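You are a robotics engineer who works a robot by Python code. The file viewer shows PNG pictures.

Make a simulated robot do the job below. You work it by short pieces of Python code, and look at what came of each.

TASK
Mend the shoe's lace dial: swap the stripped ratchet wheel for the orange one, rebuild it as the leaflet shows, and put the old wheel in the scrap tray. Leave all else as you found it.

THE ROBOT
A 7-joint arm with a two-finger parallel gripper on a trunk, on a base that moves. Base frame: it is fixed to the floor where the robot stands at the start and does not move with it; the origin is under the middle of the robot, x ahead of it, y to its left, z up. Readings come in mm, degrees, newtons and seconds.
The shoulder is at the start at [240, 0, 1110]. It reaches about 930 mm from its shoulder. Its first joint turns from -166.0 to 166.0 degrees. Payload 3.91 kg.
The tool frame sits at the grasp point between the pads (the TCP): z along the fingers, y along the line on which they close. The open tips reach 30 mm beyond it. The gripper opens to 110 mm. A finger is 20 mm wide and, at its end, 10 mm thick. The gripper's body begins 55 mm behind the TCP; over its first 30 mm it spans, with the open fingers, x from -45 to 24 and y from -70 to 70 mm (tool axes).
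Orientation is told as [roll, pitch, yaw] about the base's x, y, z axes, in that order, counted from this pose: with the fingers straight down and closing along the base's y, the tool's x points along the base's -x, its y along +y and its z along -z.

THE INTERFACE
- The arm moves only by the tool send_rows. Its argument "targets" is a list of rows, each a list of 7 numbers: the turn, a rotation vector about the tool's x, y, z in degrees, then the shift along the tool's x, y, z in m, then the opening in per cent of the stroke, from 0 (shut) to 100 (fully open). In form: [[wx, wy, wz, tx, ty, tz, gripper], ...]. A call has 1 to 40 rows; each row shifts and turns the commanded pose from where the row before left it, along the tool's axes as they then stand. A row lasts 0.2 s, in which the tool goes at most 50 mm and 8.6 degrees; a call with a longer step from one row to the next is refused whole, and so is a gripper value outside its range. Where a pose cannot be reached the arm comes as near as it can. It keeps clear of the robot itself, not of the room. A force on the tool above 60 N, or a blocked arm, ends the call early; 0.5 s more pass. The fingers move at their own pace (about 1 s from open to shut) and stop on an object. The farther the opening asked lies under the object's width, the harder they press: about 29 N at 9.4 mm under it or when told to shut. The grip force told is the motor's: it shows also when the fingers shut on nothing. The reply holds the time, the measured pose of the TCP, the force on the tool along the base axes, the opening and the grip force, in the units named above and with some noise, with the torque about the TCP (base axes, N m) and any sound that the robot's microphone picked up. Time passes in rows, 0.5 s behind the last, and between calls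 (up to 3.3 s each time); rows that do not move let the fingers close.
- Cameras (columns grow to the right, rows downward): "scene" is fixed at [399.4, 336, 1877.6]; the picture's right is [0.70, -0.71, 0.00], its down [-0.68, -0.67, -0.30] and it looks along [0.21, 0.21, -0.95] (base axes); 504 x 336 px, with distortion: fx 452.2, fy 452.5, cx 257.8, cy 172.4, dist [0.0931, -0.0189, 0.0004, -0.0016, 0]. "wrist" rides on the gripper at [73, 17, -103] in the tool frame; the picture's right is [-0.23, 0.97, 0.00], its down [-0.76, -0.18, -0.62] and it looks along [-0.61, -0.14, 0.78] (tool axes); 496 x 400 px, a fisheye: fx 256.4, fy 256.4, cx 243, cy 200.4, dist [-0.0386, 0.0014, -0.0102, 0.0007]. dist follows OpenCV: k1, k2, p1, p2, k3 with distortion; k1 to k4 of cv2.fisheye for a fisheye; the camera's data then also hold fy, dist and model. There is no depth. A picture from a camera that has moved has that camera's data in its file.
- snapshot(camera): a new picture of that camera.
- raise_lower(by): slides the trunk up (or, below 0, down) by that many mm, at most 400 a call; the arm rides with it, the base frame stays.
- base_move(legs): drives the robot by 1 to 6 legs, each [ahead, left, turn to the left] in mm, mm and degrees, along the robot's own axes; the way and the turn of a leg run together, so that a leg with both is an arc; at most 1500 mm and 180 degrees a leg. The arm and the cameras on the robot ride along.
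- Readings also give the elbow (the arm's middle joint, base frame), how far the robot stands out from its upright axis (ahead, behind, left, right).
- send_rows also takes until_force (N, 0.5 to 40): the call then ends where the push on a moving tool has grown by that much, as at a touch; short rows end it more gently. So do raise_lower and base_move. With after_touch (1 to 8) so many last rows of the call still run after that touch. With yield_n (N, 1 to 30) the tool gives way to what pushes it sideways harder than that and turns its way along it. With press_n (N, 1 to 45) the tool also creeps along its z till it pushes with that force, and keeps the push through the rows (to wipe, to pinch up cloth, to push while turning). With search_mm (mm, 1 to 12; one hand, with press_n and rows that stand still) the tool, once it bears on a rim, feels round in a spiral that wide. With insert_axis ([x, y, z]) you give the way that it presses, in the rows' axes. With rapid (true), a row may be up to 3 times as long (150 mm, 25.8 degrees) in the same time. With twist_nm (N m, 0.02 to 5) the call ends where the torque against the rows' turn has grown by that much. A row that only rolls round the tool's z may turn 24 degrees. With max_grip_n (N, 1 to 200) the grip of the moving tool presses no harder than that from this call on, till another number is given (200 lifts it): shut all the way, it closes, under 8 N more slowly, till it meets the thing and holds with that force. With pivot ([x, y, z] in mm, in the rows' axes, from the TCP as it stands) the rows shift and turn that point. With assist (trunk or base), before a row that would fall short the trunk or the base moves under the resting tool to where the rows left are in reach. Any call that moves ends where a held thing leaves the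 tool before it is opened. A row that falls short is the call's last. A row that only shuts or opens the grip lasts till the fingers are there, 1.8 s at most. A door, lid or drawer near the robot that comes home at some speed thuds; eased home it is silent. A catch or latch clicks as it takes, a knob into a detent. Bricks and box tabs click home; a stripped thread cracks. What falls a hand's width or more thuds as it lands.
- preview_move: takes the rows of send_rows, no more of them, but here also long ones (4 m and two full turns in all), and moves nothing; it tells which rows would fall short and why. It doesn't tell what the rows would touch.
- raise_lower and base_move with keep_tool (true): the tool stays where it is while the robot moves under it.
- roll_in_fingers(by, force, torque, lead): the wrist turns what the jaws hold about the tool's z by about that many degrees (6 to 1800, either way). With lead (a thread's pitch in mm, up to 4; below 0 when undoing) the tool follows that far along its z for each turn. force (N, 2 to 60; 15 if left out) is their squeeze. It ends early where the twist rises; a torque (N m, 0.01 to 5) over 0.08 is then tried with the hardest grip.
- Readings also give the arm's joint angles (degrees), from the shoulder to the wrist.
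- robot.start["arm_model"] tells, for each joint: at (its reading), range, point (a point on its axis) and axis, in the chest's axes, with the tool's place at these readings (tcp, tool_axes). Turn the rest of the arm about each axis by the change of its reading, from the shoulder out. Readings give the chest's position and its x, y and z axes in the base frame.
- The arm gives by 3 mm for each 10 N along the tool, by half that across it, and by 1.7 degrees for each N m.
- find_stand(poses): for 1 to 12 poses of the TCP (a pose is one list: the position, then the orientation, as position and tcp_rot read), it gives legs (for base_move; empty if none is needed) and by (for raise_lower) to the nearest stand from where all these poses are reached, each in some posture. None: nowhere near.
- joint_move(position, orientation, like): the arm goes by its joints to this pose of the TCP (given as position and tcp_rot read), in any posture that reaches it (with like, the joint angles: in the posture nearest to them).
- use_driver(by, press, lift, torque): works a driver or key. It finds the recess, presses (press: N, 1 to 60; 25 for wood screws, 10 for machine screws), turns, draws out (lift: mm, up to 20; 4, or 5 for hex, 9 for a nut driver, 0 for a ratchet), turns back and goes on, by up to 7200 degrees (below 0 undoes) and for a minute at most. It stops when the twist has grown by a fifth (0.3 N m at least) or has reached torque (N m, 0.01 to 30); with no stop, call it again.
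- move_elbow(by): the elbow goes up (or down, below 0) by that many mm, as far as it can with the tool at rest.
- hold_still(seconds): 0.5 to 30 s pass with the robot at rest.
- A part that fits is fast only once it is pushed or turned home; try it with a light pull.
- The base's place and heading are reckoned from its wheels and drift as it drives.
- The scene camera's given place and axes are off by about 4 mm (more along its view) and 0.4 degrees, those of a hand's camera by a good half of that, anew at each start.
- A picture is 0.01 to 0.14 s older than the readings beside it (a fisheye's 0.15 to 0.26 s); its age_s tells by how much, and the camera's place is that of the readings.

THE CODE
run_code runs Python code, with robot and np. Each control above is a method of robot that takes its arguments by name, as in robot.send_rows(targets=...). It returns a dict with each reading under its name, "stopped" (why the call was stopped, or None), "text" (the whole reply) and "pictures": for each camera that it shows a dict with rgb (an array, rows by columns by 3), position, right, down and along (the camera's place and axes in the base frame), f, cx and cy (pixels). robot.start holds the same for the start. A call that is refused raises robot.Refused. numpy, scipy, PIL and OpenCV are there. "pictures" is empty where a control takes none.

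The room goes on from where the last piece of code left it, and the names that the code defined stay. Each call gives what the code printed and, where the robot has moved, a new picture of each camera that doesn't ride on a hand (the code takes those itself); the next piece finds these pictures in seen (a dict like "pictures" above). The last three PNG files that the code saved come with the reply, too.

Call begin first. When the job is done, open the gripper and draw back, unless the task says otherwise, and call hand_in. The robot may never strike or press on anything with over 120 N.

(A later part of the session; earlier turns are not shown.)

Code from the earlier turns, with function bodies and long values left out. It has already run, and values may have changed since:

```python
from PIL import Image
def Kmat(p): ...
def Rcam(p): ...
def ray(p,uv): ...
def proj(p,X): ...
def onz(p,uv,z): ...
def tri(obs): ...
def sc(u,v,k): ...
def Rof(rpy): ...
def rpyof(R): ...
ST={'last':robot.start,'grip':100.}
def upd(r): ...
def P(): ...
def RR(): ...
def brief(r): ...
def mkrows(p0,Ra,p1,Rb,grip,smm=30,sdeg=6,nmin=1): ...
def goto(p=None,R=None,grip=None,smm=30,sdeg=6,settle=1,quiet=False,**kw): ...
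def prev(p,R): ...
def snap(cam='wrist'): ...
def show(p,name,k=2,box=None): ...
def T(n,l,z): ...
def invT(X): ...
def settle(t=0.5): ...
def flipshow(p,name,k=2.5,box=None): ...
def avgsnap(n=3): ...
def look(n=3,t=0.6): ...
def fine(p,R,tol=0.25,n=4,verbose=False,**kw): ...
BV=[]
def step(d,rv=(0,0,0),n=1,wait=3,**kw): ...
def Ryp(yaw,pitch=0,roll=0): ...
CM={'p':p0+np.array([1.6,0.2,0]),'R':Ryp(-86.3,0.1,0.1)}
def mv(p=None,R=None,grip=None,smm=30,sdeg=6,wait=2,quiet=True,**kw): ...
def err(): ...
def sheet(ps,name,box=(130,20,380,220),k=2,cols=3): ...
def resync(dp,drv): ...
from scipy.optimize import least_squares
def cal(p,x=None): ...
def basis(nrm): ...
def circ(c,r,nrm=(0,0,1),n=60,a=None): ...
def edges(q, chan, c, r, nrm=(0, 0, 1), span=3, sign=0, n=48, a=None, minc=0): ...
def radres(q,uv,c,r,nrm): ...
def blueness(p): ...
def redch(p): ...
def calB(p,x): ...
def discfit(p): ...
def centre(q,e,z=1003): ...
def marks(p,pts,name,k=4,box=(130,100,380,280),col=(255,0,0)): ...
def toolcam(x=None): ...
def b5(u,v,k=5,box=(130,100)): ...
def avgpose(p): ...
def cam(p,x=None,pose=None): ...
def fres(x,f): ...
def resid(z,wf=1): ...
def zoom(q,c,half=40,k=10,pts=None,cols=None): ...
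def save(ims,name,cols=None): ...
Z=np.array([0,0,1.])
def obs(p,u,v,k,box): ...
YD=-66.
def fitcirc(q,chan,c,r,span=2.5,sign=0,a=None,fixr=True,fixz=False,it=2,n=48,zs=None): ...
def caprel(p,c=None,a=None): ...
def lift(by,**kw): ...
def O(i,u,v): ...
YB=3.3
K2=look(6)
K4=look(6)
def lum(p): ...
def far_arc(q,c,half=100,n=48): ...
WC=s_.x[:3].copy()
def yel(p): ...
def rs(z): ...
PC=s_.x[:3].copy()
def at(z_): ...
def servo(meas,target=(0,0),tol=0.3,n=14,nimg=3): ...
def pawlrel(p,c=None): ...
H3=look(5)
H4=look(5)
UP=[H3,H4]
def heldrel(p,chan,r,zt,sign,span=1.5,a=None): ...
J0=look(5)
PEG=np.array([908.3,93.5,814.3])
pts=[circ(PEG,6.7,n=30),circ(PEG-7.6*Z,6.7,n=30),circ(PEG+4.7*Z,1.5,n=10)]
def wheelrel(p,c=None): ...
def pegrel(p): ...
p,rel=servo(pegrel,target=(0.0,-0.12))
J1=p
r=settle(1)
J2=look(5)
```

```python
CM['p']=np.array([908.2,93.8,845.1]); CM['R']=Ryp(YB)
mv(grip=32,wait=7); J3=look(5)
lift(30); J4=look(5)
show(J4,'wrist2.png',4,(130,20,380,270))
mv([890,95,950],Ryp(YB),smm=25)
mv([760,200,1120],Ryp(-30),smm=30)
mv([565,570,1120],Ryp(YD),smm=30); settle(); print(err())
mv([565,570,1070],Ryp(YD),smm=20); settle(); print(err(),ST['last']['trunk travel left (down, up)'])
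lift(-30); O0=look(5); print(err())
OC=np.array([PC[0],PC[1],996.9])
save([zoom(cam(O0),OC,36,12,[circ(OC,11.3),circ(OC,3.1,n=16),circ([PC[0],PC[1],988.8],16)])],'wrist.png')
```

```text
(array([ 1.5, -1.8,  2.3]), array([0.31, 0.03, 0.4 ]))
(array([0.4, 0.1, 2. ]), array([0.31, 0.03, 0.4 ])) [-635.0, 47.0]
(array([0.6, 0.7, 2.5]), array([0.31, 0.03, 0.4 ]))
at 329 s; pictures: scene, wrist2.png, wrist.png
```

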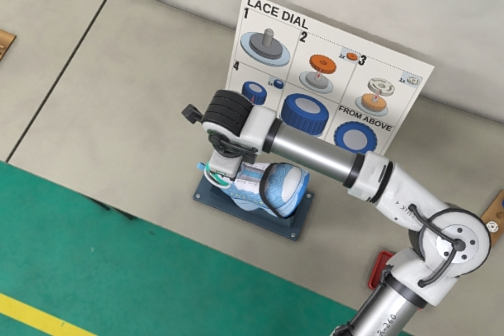

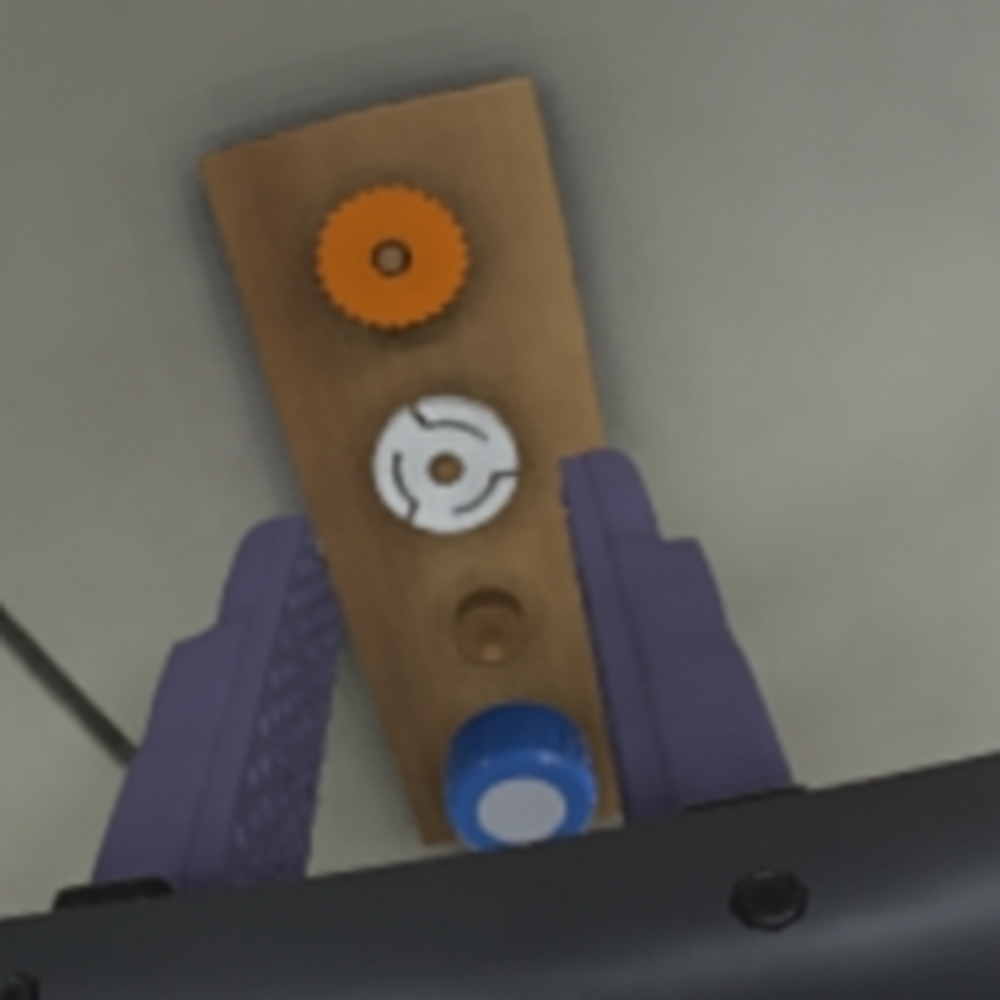

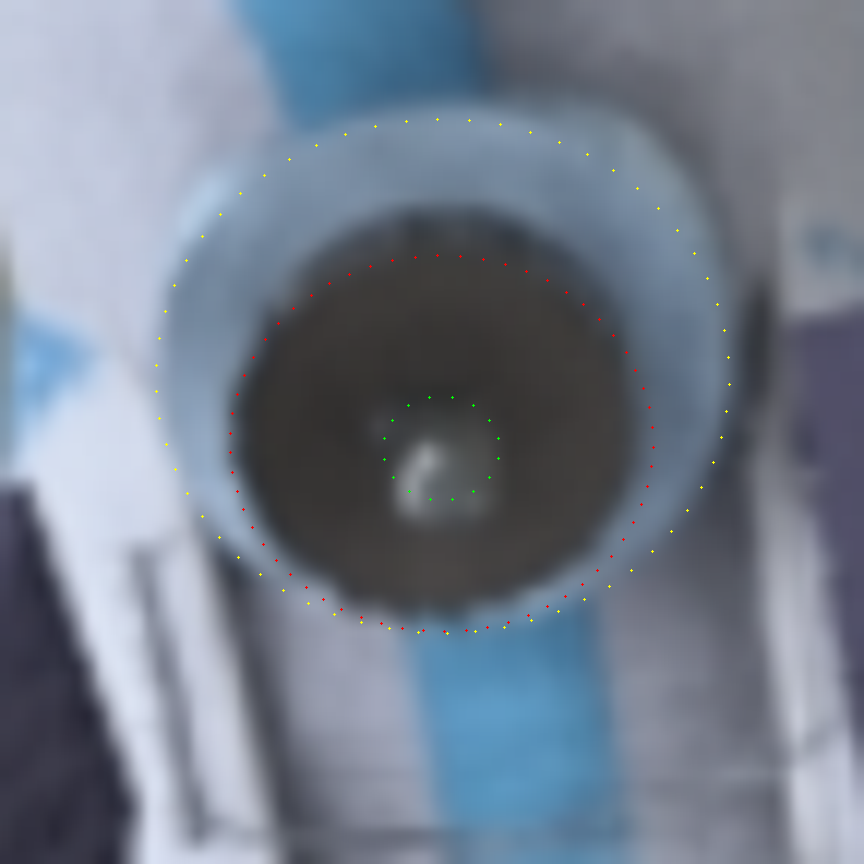

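```python
resync([0.6,0,2.0],[0.25,0,0.3])
def oldrel(p):
    q=cam(p); ch=p['rgb'][...,2].astype(float)
    c1,rr,res,n=fitcirc(q,ch,OC,10.9,span=2.5,sign=1,a=far_arc(q,OC,105),fixr=False,fixz=True)
    return c1-p['ap'][0],res,round(rr,2)
mv([PC[0],PC[1],1037],Ryp(YD),smm=10)
p,rel=servo(oldrel); O1=p
mv(grip=11,wait=5)
r=lift(-6); brief(r)
r=lift(-7,until_force=2); brief(r); r=settle(1.0); brief(r)
O2=look(); print(O2['ap'][0] if 'ap' in O2 else avgpose(O2)[0])
CM['p']=np.r_[CM['p'][:2],avgpose(O2)[0][2]]
lift(2.5); mv(grip=30,wait=6)
p=look(); print(oldrel(p))
save([zoom(cam(t),OC,40,9,[circ(OC,10.9)]) for t in (O2,p)],'wrist.png')
```

```text
rel [  0.94  -0.72 -40.56] res 0.16 10.77
  rel [ -0.42   0.64 -41.1 ] res 0.16 10.93
  rel [ -0.44   0.73 -41.05] res 0.17 10.91
  rel [ -0.46  -0.94 -41.61] res 0.18 10.93
  rel [ -0.52  -0.55 -41.01] res 0.16 10.87
  rel [ -0.53  -0.48 -40.56] res 0.18 10.94
  rel [ -0.42  -0.87 -41.26] res 0.16 10.92
  rel [ -0.49  -0.68 -40.86] res 0.15 10.86
  rel [ -0.29  -0.14 -40.61] res 0.15 10.9
t 348.2 pos [564.1, 570.0, 1032.2] rot [-0.4, -0.3, -66.1] F [0.7, -0.1, -0.4] M [0.0, 0.04, -0.04] open 12.6 ff 0.0 stop None
t 349.3 pos [565.0, 569.6, 1027.5] rot [-0.3, -0.3, -66.1] F [-0.5, 0.1, 0.8] M [0.0, 0.0, -0.01] open 12.7 ff 0.1 stop the force on the tool changed by as much as was asked; the commanded pose is now the measured one
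    ['stopped: the force on the tool changed by as much as was asked; the commanded pose is now the measured one']
t 350.3 pos [565.0, 569.5, 1027.5] rot [-0.4, -0.3, -66.1] F [0.1, 0.5, 0.4] M [0.02, 0.0, -0.01] open 12.6 ff 0.1 stop None
    ['mean force: [-0.29, 0.0, 0.42]']
[ 564.76  569.68 1027.44]
(array([ -0.27,  -0.09, -32.89]), 0.19556383109721043, np.float64(10.92))
at 354 s; pictures: scene, wrist.png
```

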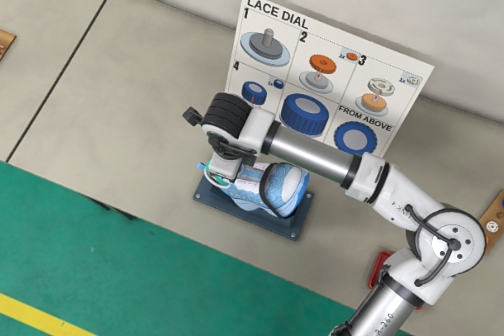

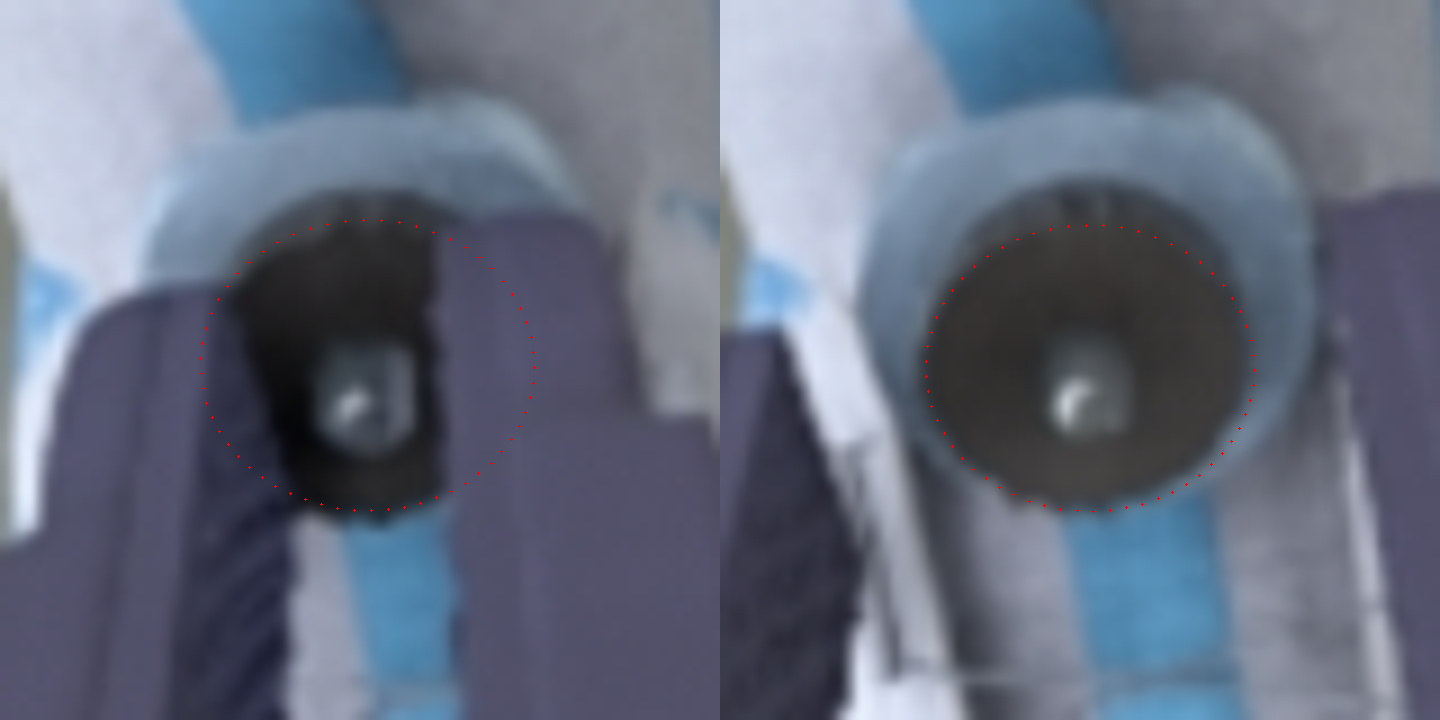

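```python
r=lift(-5.8,until_force=3); brief(r)
O3=look(5); print(oldrel(O3))
r=mv(grip=0,wait=10,quiet=False,max_grip_n=12); r=settle(1); brief(r)
UO=[look(5)]
for by in (2,4,6):
    r=lift(by,until_force=5); brief(r); UO.append(look(5))
    if r['stopped']: break
save([np.array(Image.fromarray(p['rgb']).crop((190,90,300,210)).resize((660,720),Image.BICUBIC)) for p in UO],'wrist.png',2)
```

```text
t 355.2 pos [564.4, 569.5, 1022.9] rot [-0.3, -0.3, -66.2] F [0.0, -0.7, 0.2] M [-0.03, 0.02, 0.03] open 33.4 ff 0.1 stop None
(array([ -0.29,  -0.09, -26.91]), 0.23919483454323415, np.float64(10.8))
t 358.9 pos [564.3, 569.6, 1023.1] rot [-0.3, -0.3, -66.2] F [0.6, 0.5, 0.0] M [0.01, 0.03, 0.02] open 22.5 ff 10.7 stop None
    ['mean force: [0.02, -0.09, 0.15]', "joints allow a turn about the tool's z of: [180.0, -170.0]"]
t 359.9 pos [564.3, 569.6, 1023.0] rot [-0.3, -0.3, -66.2] F [0.1, -0.3, 0.5] M [0.03, 0.01, -0.04] open 22.5 ff 10.8 stop None
    ['mean force: [0.14, -0.08, -0.02]']
t 361.2 pos [564.7, 570.6, 1026.2] rot [-0.3, -0.3, -66.2] F [0.6, 0.0, -0.1] M [0.02, -0.01, 0.0] open 22.5 ff 10.8 stop None
t 362.6 pos [565.4, 570.4, 1030.6] rot [-0.3, -0.2, -66.1] F [0.6, -0.6, 0.9] M [0.04, 0.01, 0.01] open 22.5 ff 10.9 stop None
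t 364.1 pos [564.1, 570.7, 1035.5] rot [-0.2, -0.4, -66.1] F [-0.3, -0.2, -0.2] M [0.04, 0.01, -0.01] open 22.5 ff 11.0 stop None
at 365 s; pictures: scene, wrist.png
```

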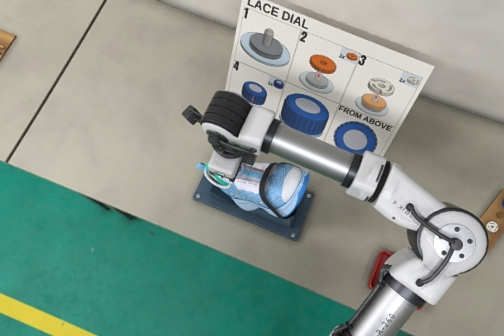

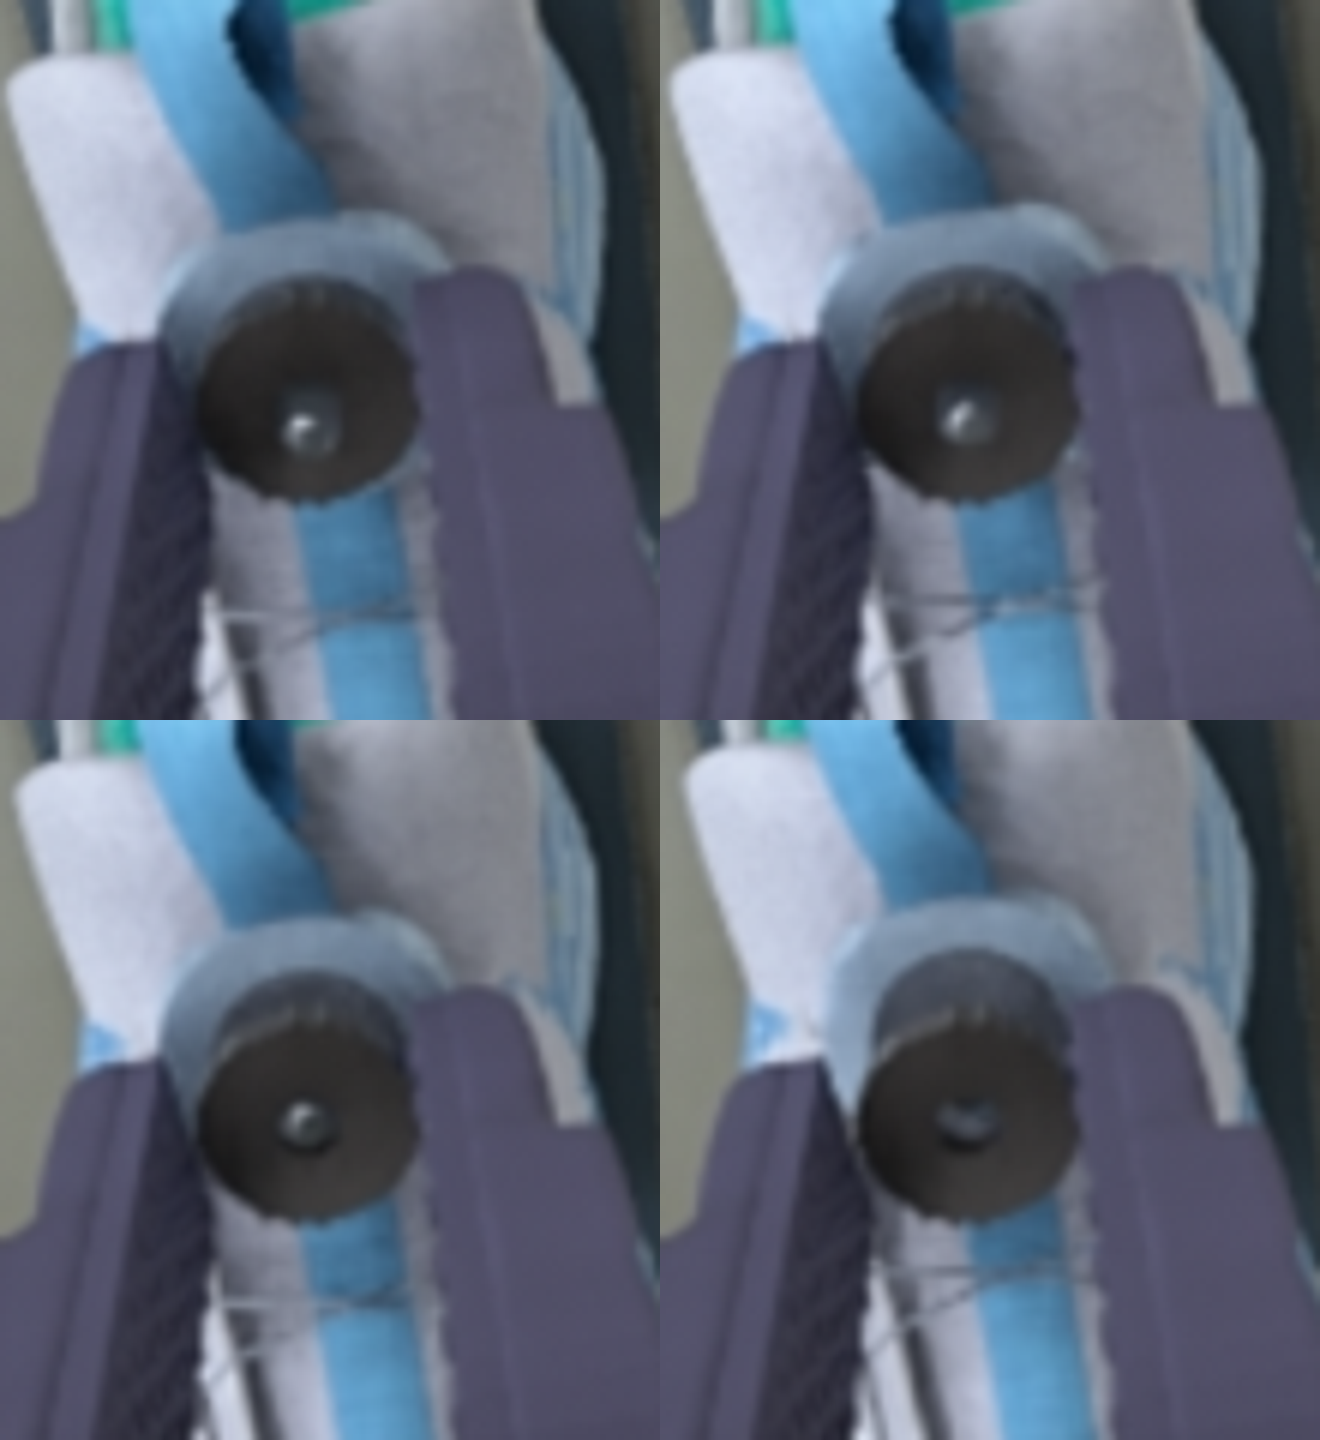

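```python
for by in (6,10,15,20):
    r=lift(by,until_force=5); UO.append(look(5))
print(r['trunk travel left (down, up)'],err())
save([np.array(Image.fromarray(p['rgb']).crop((190,80,300,200)).resize((660,720),Image.BICUBIC)) for p in UO[-2:]],'wrist.png',2)
mv([565,570,1120],Ryp(YD),smm=20)
mv([680,200,1120],Ryp(-20),smm=25)
mv([670,150,1000],Ryp(YB),smm=25); TR0=look(); print(err())
mv([680,150,930],Ryp(YB),smm=25); TR1=look(); print(err(),ST['last']['joint angles'])
save([np.array(Image.fromarray(p['rgb']).crop((120,0,370,250)).resize((750,750),Image.BICUBIC)) for p in (TR0,TR1)],'wrist2.png',2)
```

```text
[-657.0, 25.0] (array([-1.24,  0.29,  0.26]), array([-0.44,  0.24, -0.2 ]))
(array([-0.4, -1.3,  1.7]), array([-0.21,  0.19, -0.1 ]))
(array([ 1.8, -3. ,  3.3]), array([-0.21,  0.19, -0.1 ])) [95.7, 90.4, -91.2, 131.0, -90.5, 89.1, -125.9]
at 381 s; pictures: scene, wrist.png, wrist2.png
```

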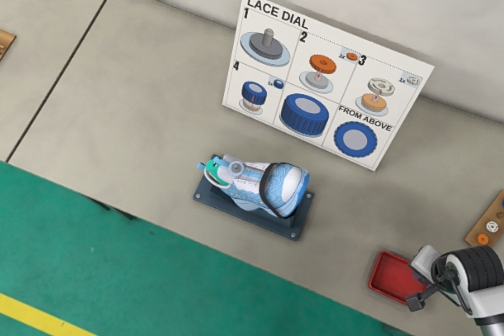

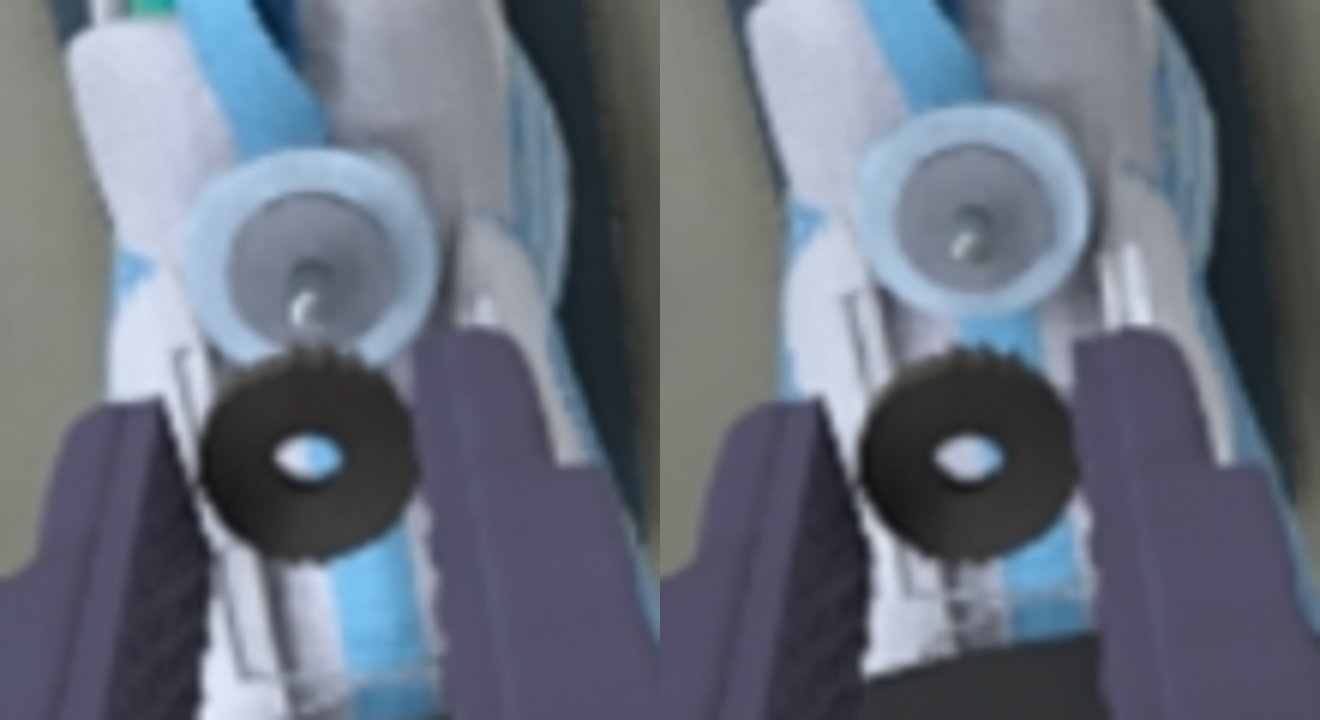

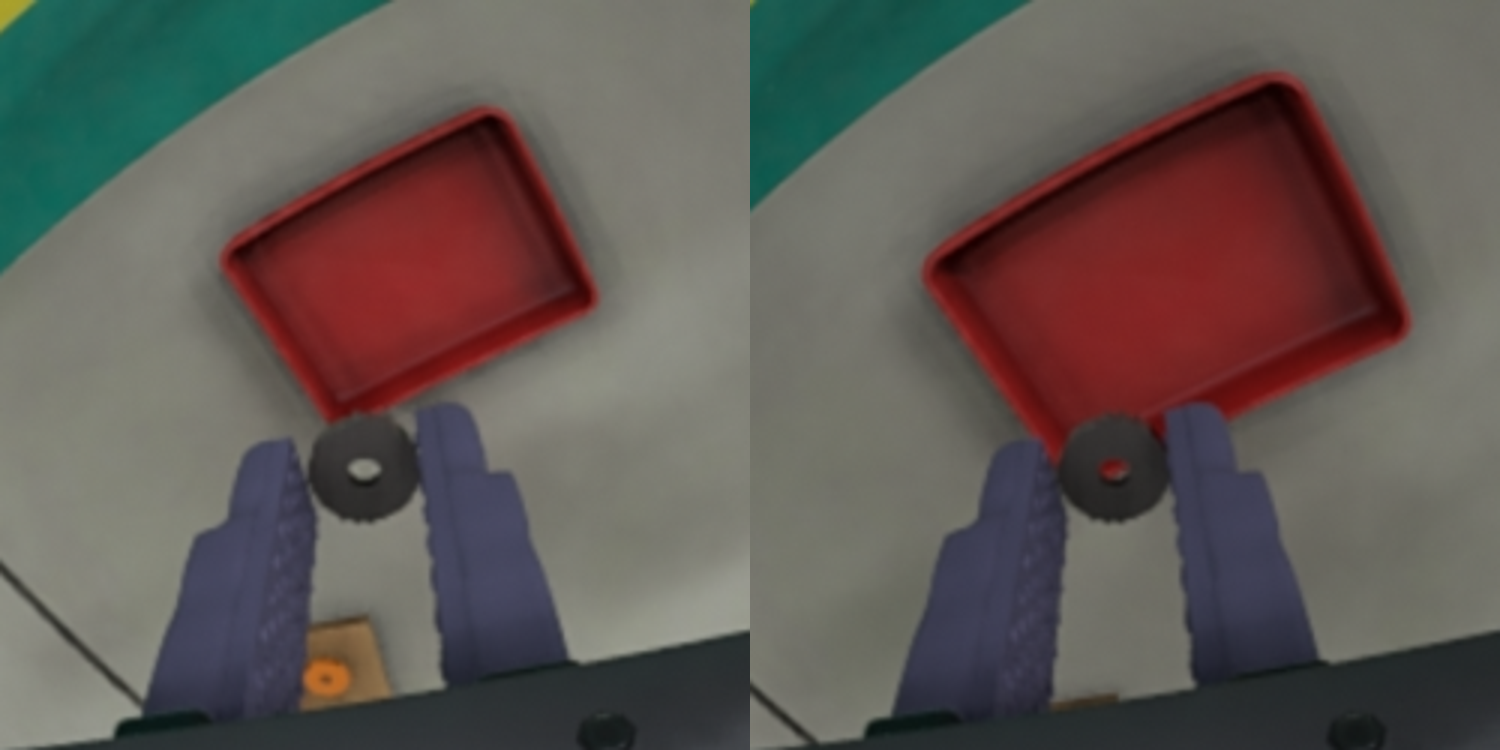

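```python
bt=(120,0)
cs=[((220,258),(921-750,270)),((497,100),(1290-750,64)),((602,305),(1415-750,333))]
for a,b in cs:
    print(tri([obs(TR0,*a,3,bt),obs(TR1,*b,3,bt)]), onz(cam(TR1),b5(*b,3,bt),828))
A_=onz(cam(TR1),b5(171,270,3,bt),828);C_=onz(cam(TR1),b5(665,333,3,bt),828);B_=onz(cam(TR1),b5(540,64,3,bt),828)
TC=(A_+C_)/2; print(TC,np.degrees(np.arctan2(*(C_-B_)[[1,0]])))
resync([0.8,-2,2.3],[-0.25,0.2,-0.1])
if np.linalg.norm(TC[:2]-[675,155])<20:
    mv([TC[0],TC[1],905],Ryp(20),smm=15); p=look(); print(err())
    r=lift(-55,until_force=3); brief(r)
    if not r['stopped']:
        r=lift(-22,until_force=2); brief(r)
    TR2=look(); save([np.array(Image.fromarray(t['rgb']).crop((120,0,370,250)).resize((750,750),Image.BICUBIC)) for t in (p,TR2)],'wrist.png',2)
```

```text
(array([650.34,  95.6 , 820.54]), [0.26, 0.26]) [649.24  97.84 828.  ]
(array([606.92, 203.92, 832.31]), [0.98, 0.98]) [607.62 205.45 828.  ]
(array([686.74, 232.46, 835.11]), [0.3, 0.3]) [689.7  234.88 828.  ]
[669.47 166.36 828.  ] 19.722992562866107
(array([-0.77,  1.64, -1.  ]), array([-0.32, -0.01, -0.2 ]))
t 386.9 pos [668.2, 168.9, 850.2] rot [-0.3, 0.1, 19.8] F [-0.3, -0.5, 0.1] M [0.02, 0.01, 0.02] open 22.5 ff 11.5 stop None
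t 388.6 pos [668.8, 168.7, 835.1] rot [-0.3, 0.1, 19.8] F [0.5, 0.8, -0.6] M [0.01, -0.02, 0.0] open 22.5 ff 10.7 stop the force on the tool changed by as much as was asked; the commanded pose is now the measured one
    ['stopped: the force on the tool changed by as much as was asked; the commanded pose is now the measured one']
at 389 s; pictures: scene, wrist.png
```

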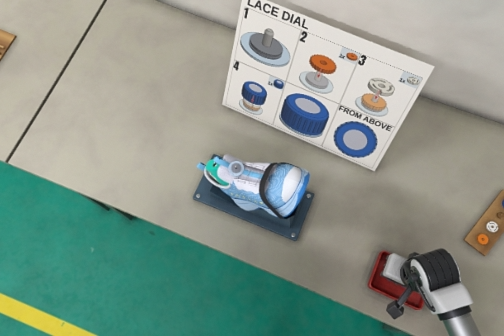

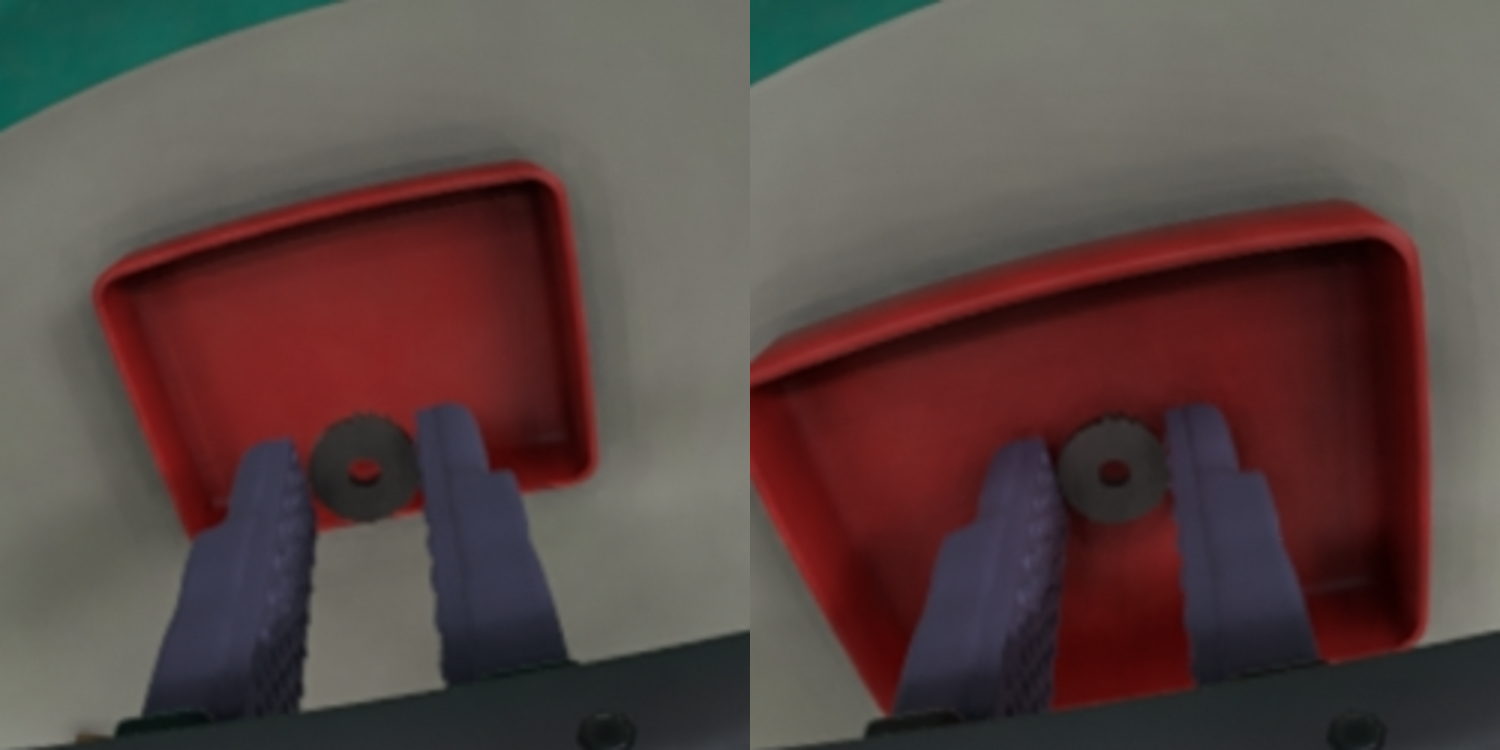

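```python
t_,R_=avgpose(TR2); CM['p']=t_.copy(); CM['R']=Ryp(19.8,0.05,-0.3)
mv(grip=32,wait=7)
r=lift(70,until_force=5); brief(r); TR3=look()
show(TR3,'wrist2.png',3,(120,0,370,250))
mv([WC[0],WC[1],920],Ryp(YB),smm=20); settle(); print(err(),ST['last']['trunk travel left (down, up)'])
mv([WC[0],WC[1],885],Ryp(YB),smm=20); settle(); print(err())
lift(-25); p=look(); print(wheelrel(p),err())
show(p,'wrist.png',4,(130,20,380,270))
```

```text
t 396.2 pos [668.6, 168.0, 904.6] rot [-0.3, 0.1, 19.8] F [-0.3, -0.3, -0.9] M [-0.02, 0.03, 0.01] open 35.6 ff 0.2 stop None
(array([-0.17,  0.42,  0.8 ]), array([-0.11,  0.09, -0.1 ])) [-661.0, 21.0]
(array([-1.77,  0.32, -1.7 ]), array([-0.11,  0.09, -0.1 ]))
(array([  2.24,  -0.9 , -40.44]), 0.0861340549536381, (np.float64(11.61), np.float64(3.15), array([-0.23,  0.16]))) (array([-1.67,  0.52, -1.4 ]), array([-0.11,  0.09, -0.1 ]))
at 403 s; pictures: scene, wrist2.png, wrist.png
```

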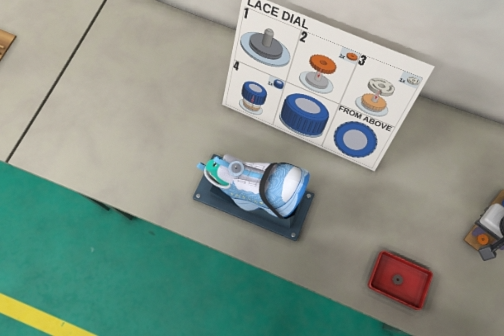

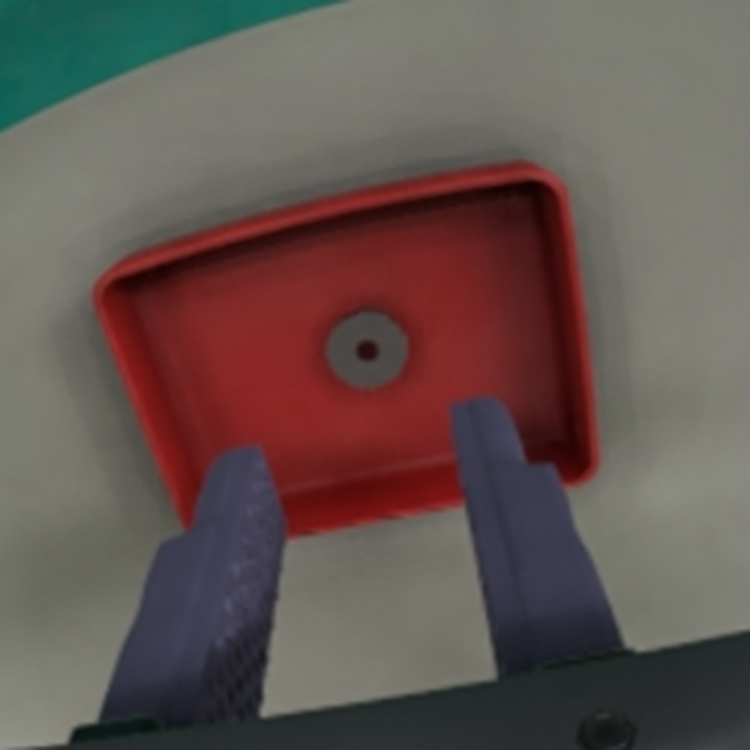

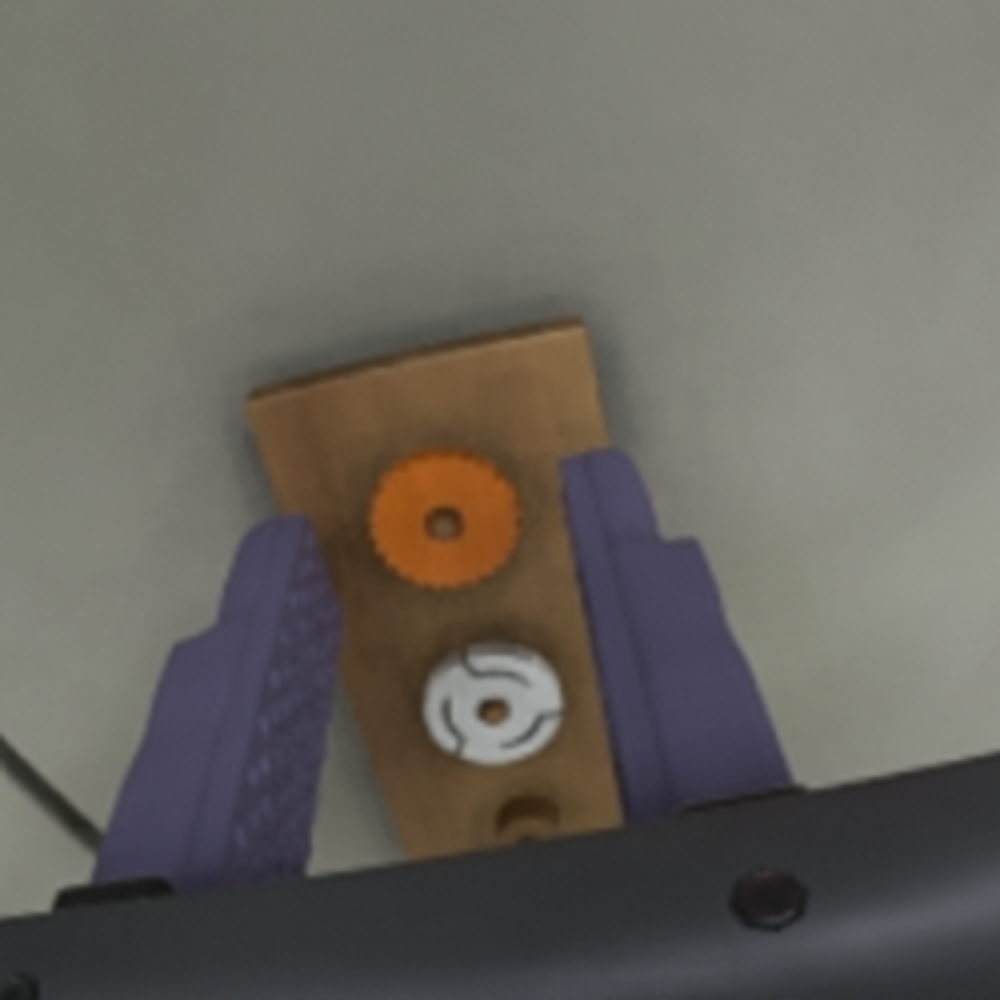

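```python
resync([-1.3,0.4,-1.0],[-0.1,0.1,-0.1])
mv([WC[0],WC[1],859],Ryp(YB),smm=10)
p,rel=servo(wheelrel)
mv(grip=9,wait=5)
r=lift(-6,until_force=2); brief(r)
if not r['stopped']:
    r=lift(-8,until_force=2); brief(r)
r=settle(1.0); brief(r)
O2=look(); print(avgpose(O2)[0])
CM['p']=np.r_[CM['p'][:2],avgpose(O2)[0][2]]
lift(2.5); mv(grip=32,wait=6)
p=look(); print(wheelrel(p))
save([zoom(cam(t),WC,40,9,[circ(WC,11.5)]) for t in (O2,p)],'wrist.png')
```

```text
rel [  1.71  -0.15 -39.75] res 0.11 (np.float64(11.58), np.float64(3.09), array([-0.31, -0.24]))
  rel [ -1.35  -0.68 -39.12] res 0.10 (np.float64(11.61), np.float64(3.16), array([-0.41,  0.  ]))
  rel [  0.46   0.93 -40.07] res 0.16 (np.float64(11.74), np.float64(3.14), array([-0.44, -0.02]))
  rel [ -0.15   0.26 -40.09] res 0.12 (np.float64(11.55), np.float64(3.16), array([-0.12, -0.02]))
t 413.2 pos [870.7, 91.7, 853.2] rot [-0.2, -0.1, 3.4] F [-0.4, 1.1, -1.1] M [0.03, -0.01, 0.02] open 10.6 ff 0.0 stop None
t 414.4 pos [872.1, 92.0, 849.4] rot [-0.2, -0.1, 3.4] F [0.3, -0.1, 0.3] M [-0.01, -0.02, 0.0] open 10.6 ff 0.0 stop the force on the tool changed by as much as was asked; the commanded pose is now the measured one
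    ['stopped: the force on the tool changed by as much as was asked; the commanded pose is now the measured one']
t 415.4 pos [872.1, 92.1, 849.2] rot [-0.2, -0.1, 3.4] F [0.5, -0.3, -0.3] M [0.02, 0.0, -0.02] open 10.6 ff 0.1 stop None
    ['mean force: [-0.2, -0.12, 0.02]']
[871.82  91.35 849.82]
(array([ -0.19,   0.36, -33.08]), 0.05498212213055263, (np.float64(11.51), np.float64(3.15), array([-0.03, -0.09])))
at 419 s; pictures: scene, wrist.png
```

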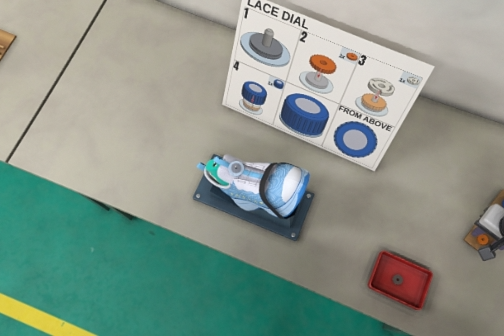

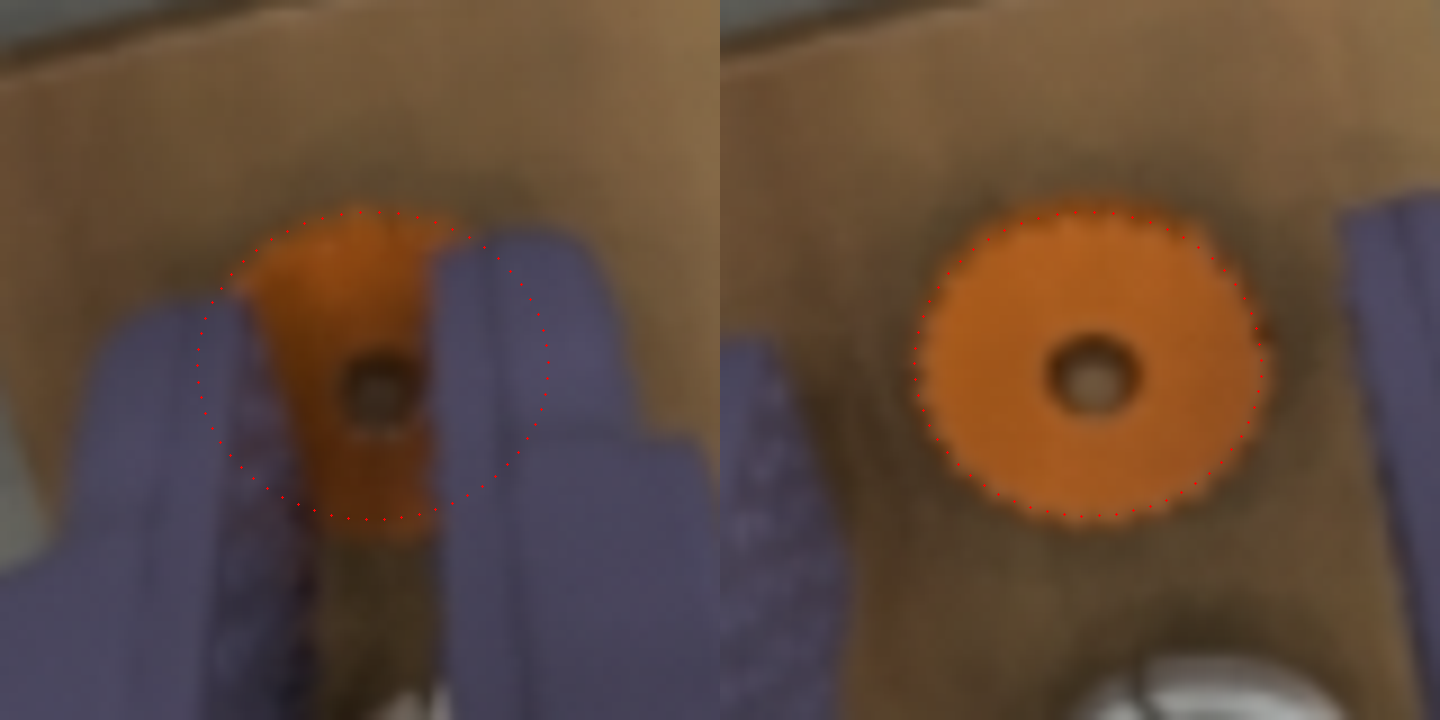

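```python
r=lift(-6.4,until_force=3); brief(r)
p=look(5); print(wheelrel(p))
r=mv(grip=0,wait=10,quiet=False,max_grip_n=12); r=settle(1); brief(r)
N0=look(5)
r=lift(3,until_force=4); brief(r)
if not r['stopped']:
    r=lift(40,until_force=4); brief(r)
N1=look(6)
for t in (N0,N1):
    cam(t); print(heldrel(t,redch(t),3.1,26.3,1,span=1.2), heldrel(t,redch(t),11.5,26.3,-1,a=np.radians(np.linspace(-50,50,30))))
save([zoom(cam(t),t['ap'][0]-[0,0,27],45,8) for t in (N0,N1)],'wrist.png')
```

```text
t 420.2 pos [871.6, 90.8, 844.4] rot [-0.2, -0.1, 3.4] F [-1.0, -0.1, -0.3] M [0.02, 0.0, -0.02] open 35.2 ff 0.0 stop None
(array([ -0.57,   0.56, -26.22]), 0.06791822179986302, (np.float64(11.53), np.float64(3.15), array([-0.21,  0.03])))
t 424.2 pos [871.6, 90.9, 844.1] rot [-0.2, -0.1, 3.4] F [-0.5, -0.2, 0.1] M [0.01, 0.02, -0.01] open 22.3 ff 11.3 stop None
    ['mean force: [-0.08, 0.06, 0.04]', "joints allow a turn about the tool's z of: [320.0, -20.0]"]
t 425.2 pos [871.6, 90.9, 844.1] rot [-0.2, -0.1, 3.4] F [-0.2, -0.4, -0.2] M [0.0, 0.01, -0.02] open 22.3 ff 10.9 stop None
    ['mean force: [0.03, -0.05, -0.02]']
t 426.4 pos [871.2, 90.1, 847.2] rot [-0.2, -0.1, 3.4] F [0.4, -0.1, 0.3] M [0.0, 0.0, 0.05] open 22.3 ff 10.9 stop None
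t 429.5 pos [870.9, 90.2, 888.6] rot [-0.2, -0.1, 3.4] F [-0.3, 0.1, -0.8] M [0.03, 0.0, -0.01] open 22.3 ff 10.7 stop None
(array([ 0.4 ,  0.02, 26.3 ]), np.float64(3.16), 0.11) (array([ 0.93,  0.02, 26.3 ]), np.float64(11.88), 0.18)
(array([ 0.55, -0.02, 26.3 ]), np.float64(3.07), 0.12) (array([-2.48,  1.61, 26.3 ]), np.float64(10.63), 0.79)
at 430 s; pictures: scene, wrist.png
```

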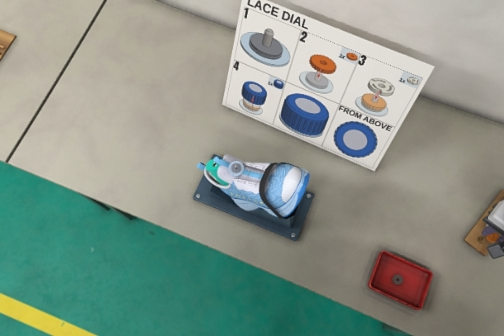

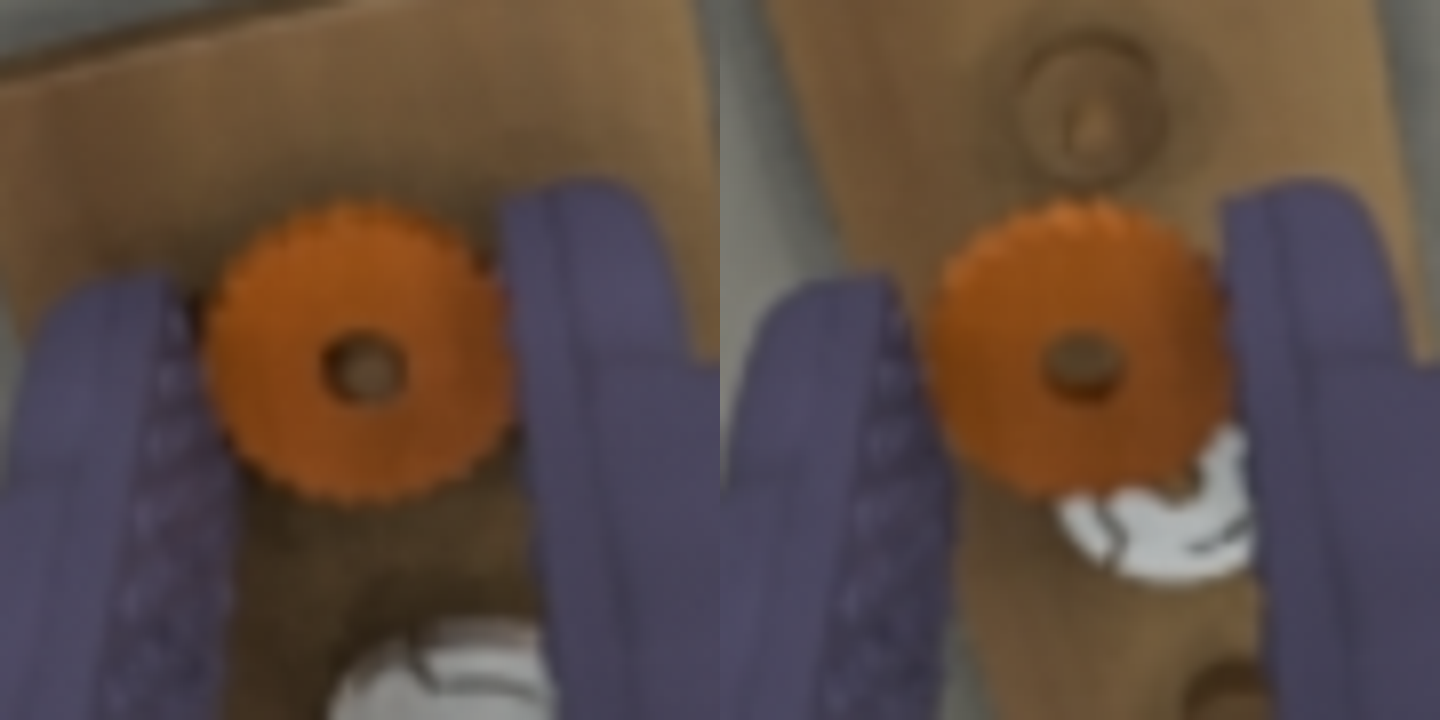

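```python
SC=np.array([564.6,570.2,993.2])
def bluech(p): return p['rgb'][...,2].astype(float)
def spoolrel(p,half=180):
    q=cam(p); ch=bluech(p)
    # far and side arcs are the top edge, the near arc is the foot
    a1=far_arc(q,SC,90,36); a2=far_arc(q,SC,75,30)+np.pi
    c=SC.copy(); r=10.3
    for it,sp in enumerate((2.5,1.5,1.2)):
        e1=edges(q,ch,c,r,span=sp,sign=1,a=a1); e2=edges(q,ch,c-4.2*Z,r,span=sp,sign=1,a=a2)
        f=lambda y: np.r_[radres(q,e1,np.r_[y[:2],SC[2]],y[2],Z),radres(q,e2,np.r_[y[:2],SC[2]-4.2],y[2],Z)]
        s_=least_squares(f,[c[0],c[1],r],loss='cauchy',f_scale=.3); c=np.r_[s_.x[:2],SC[2]]; r=s_.x[2]
    p['sp']=(c,r)
    return c-p['ap'][0],float(np.median(np.abs(s_.fun))),round(r,2)
for p in UO[-2:]: print(spoolrel(p),p['ap'][0],rpyof(p['ap'][1]))
for p in UO[:3]:
    cam(p); print('old wheel in hand',heldrel(p,bluech(p),10.9,26.7,1,a=np.radians(-66+np.linspace(-55,55,30))))
mv([870,95,950],Ryp(YB),smm=20)
mv([760,200,1120],Ryp(-30),smm=25)
mv([564.6,570.2,1120],Ryp(YD),smm=25); settle(); print(err())
mv([564.6,570.2,1090],Ryp(YD),smm=20); settle(); print(err(),ST['last']['trunk travel left (down, up)'])
lift(-18); N2=look(5); print(spoolrel(N2),err())
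print(heldrel(N2,-yel(N2),3.1,26.3,-1,span=1.2), heldrel(N2,yel(N2),11.5,26.3,-1,a=np.radians(-66+np.linspace(-55,55,30))))
save([zoom(cam(t),t['sp'][0],45,8,[circ(t['sp'][0],t['sp'][1],n=30),circ(t['sp'][0]+8.5*Z,1.5,n=10)]) for t in (UO[-2],N2)],'wrist.png')
```

```text
(array([ -0.34,   0.24, -74.2 ]), 0.1529678182697859, np.float64(10.37)) [ 564.95  570.54 1067.4 ] [ -0.27  -0.28 -66.12]
(array([ -0.3 ,  -0.07, -94.61]), 0.08680744481428397, np.float64(10.49)) [ 564.02  569.61 1087.81] [ -0.32  -0.33 -66.17]
old wheel in hand (array([ 0.47, -0.36, 26.7 ]), np.float64(11.03), 0.15)
old wheel in hand (array([-0.17, -0.28, 26.7 ]), np.float64(10.47), 0.16)
old wheel in hand (array([-0.15, -0.2 , 26.7 ]), np.float64(10.54), 0.13)
(array([ 0.6,  0.1, -4.1]), array([ 0.12, -0.27,  0.2 ]))
(array([-0.2, -0.6, -2.4]), array([ 0.12, -0.27,  0.2 ])) [-656.0, 27.0]
(array([  0.45,   0.58, -75.48]), 0.10467033828049196, np.float64(10.35)) (array([-0.9, -0.3, -3. ]), array([ 0.12, -0.27,  0.2 ]))
(array([ 1.16, -0.07, 26.3 ]), np.float64(2.98), 0.28) (array([-0.06,  0.12, 26.3 ]), np.float64(10.59), 0.13)
at 441 s; pictures: scene, wrist.png
```

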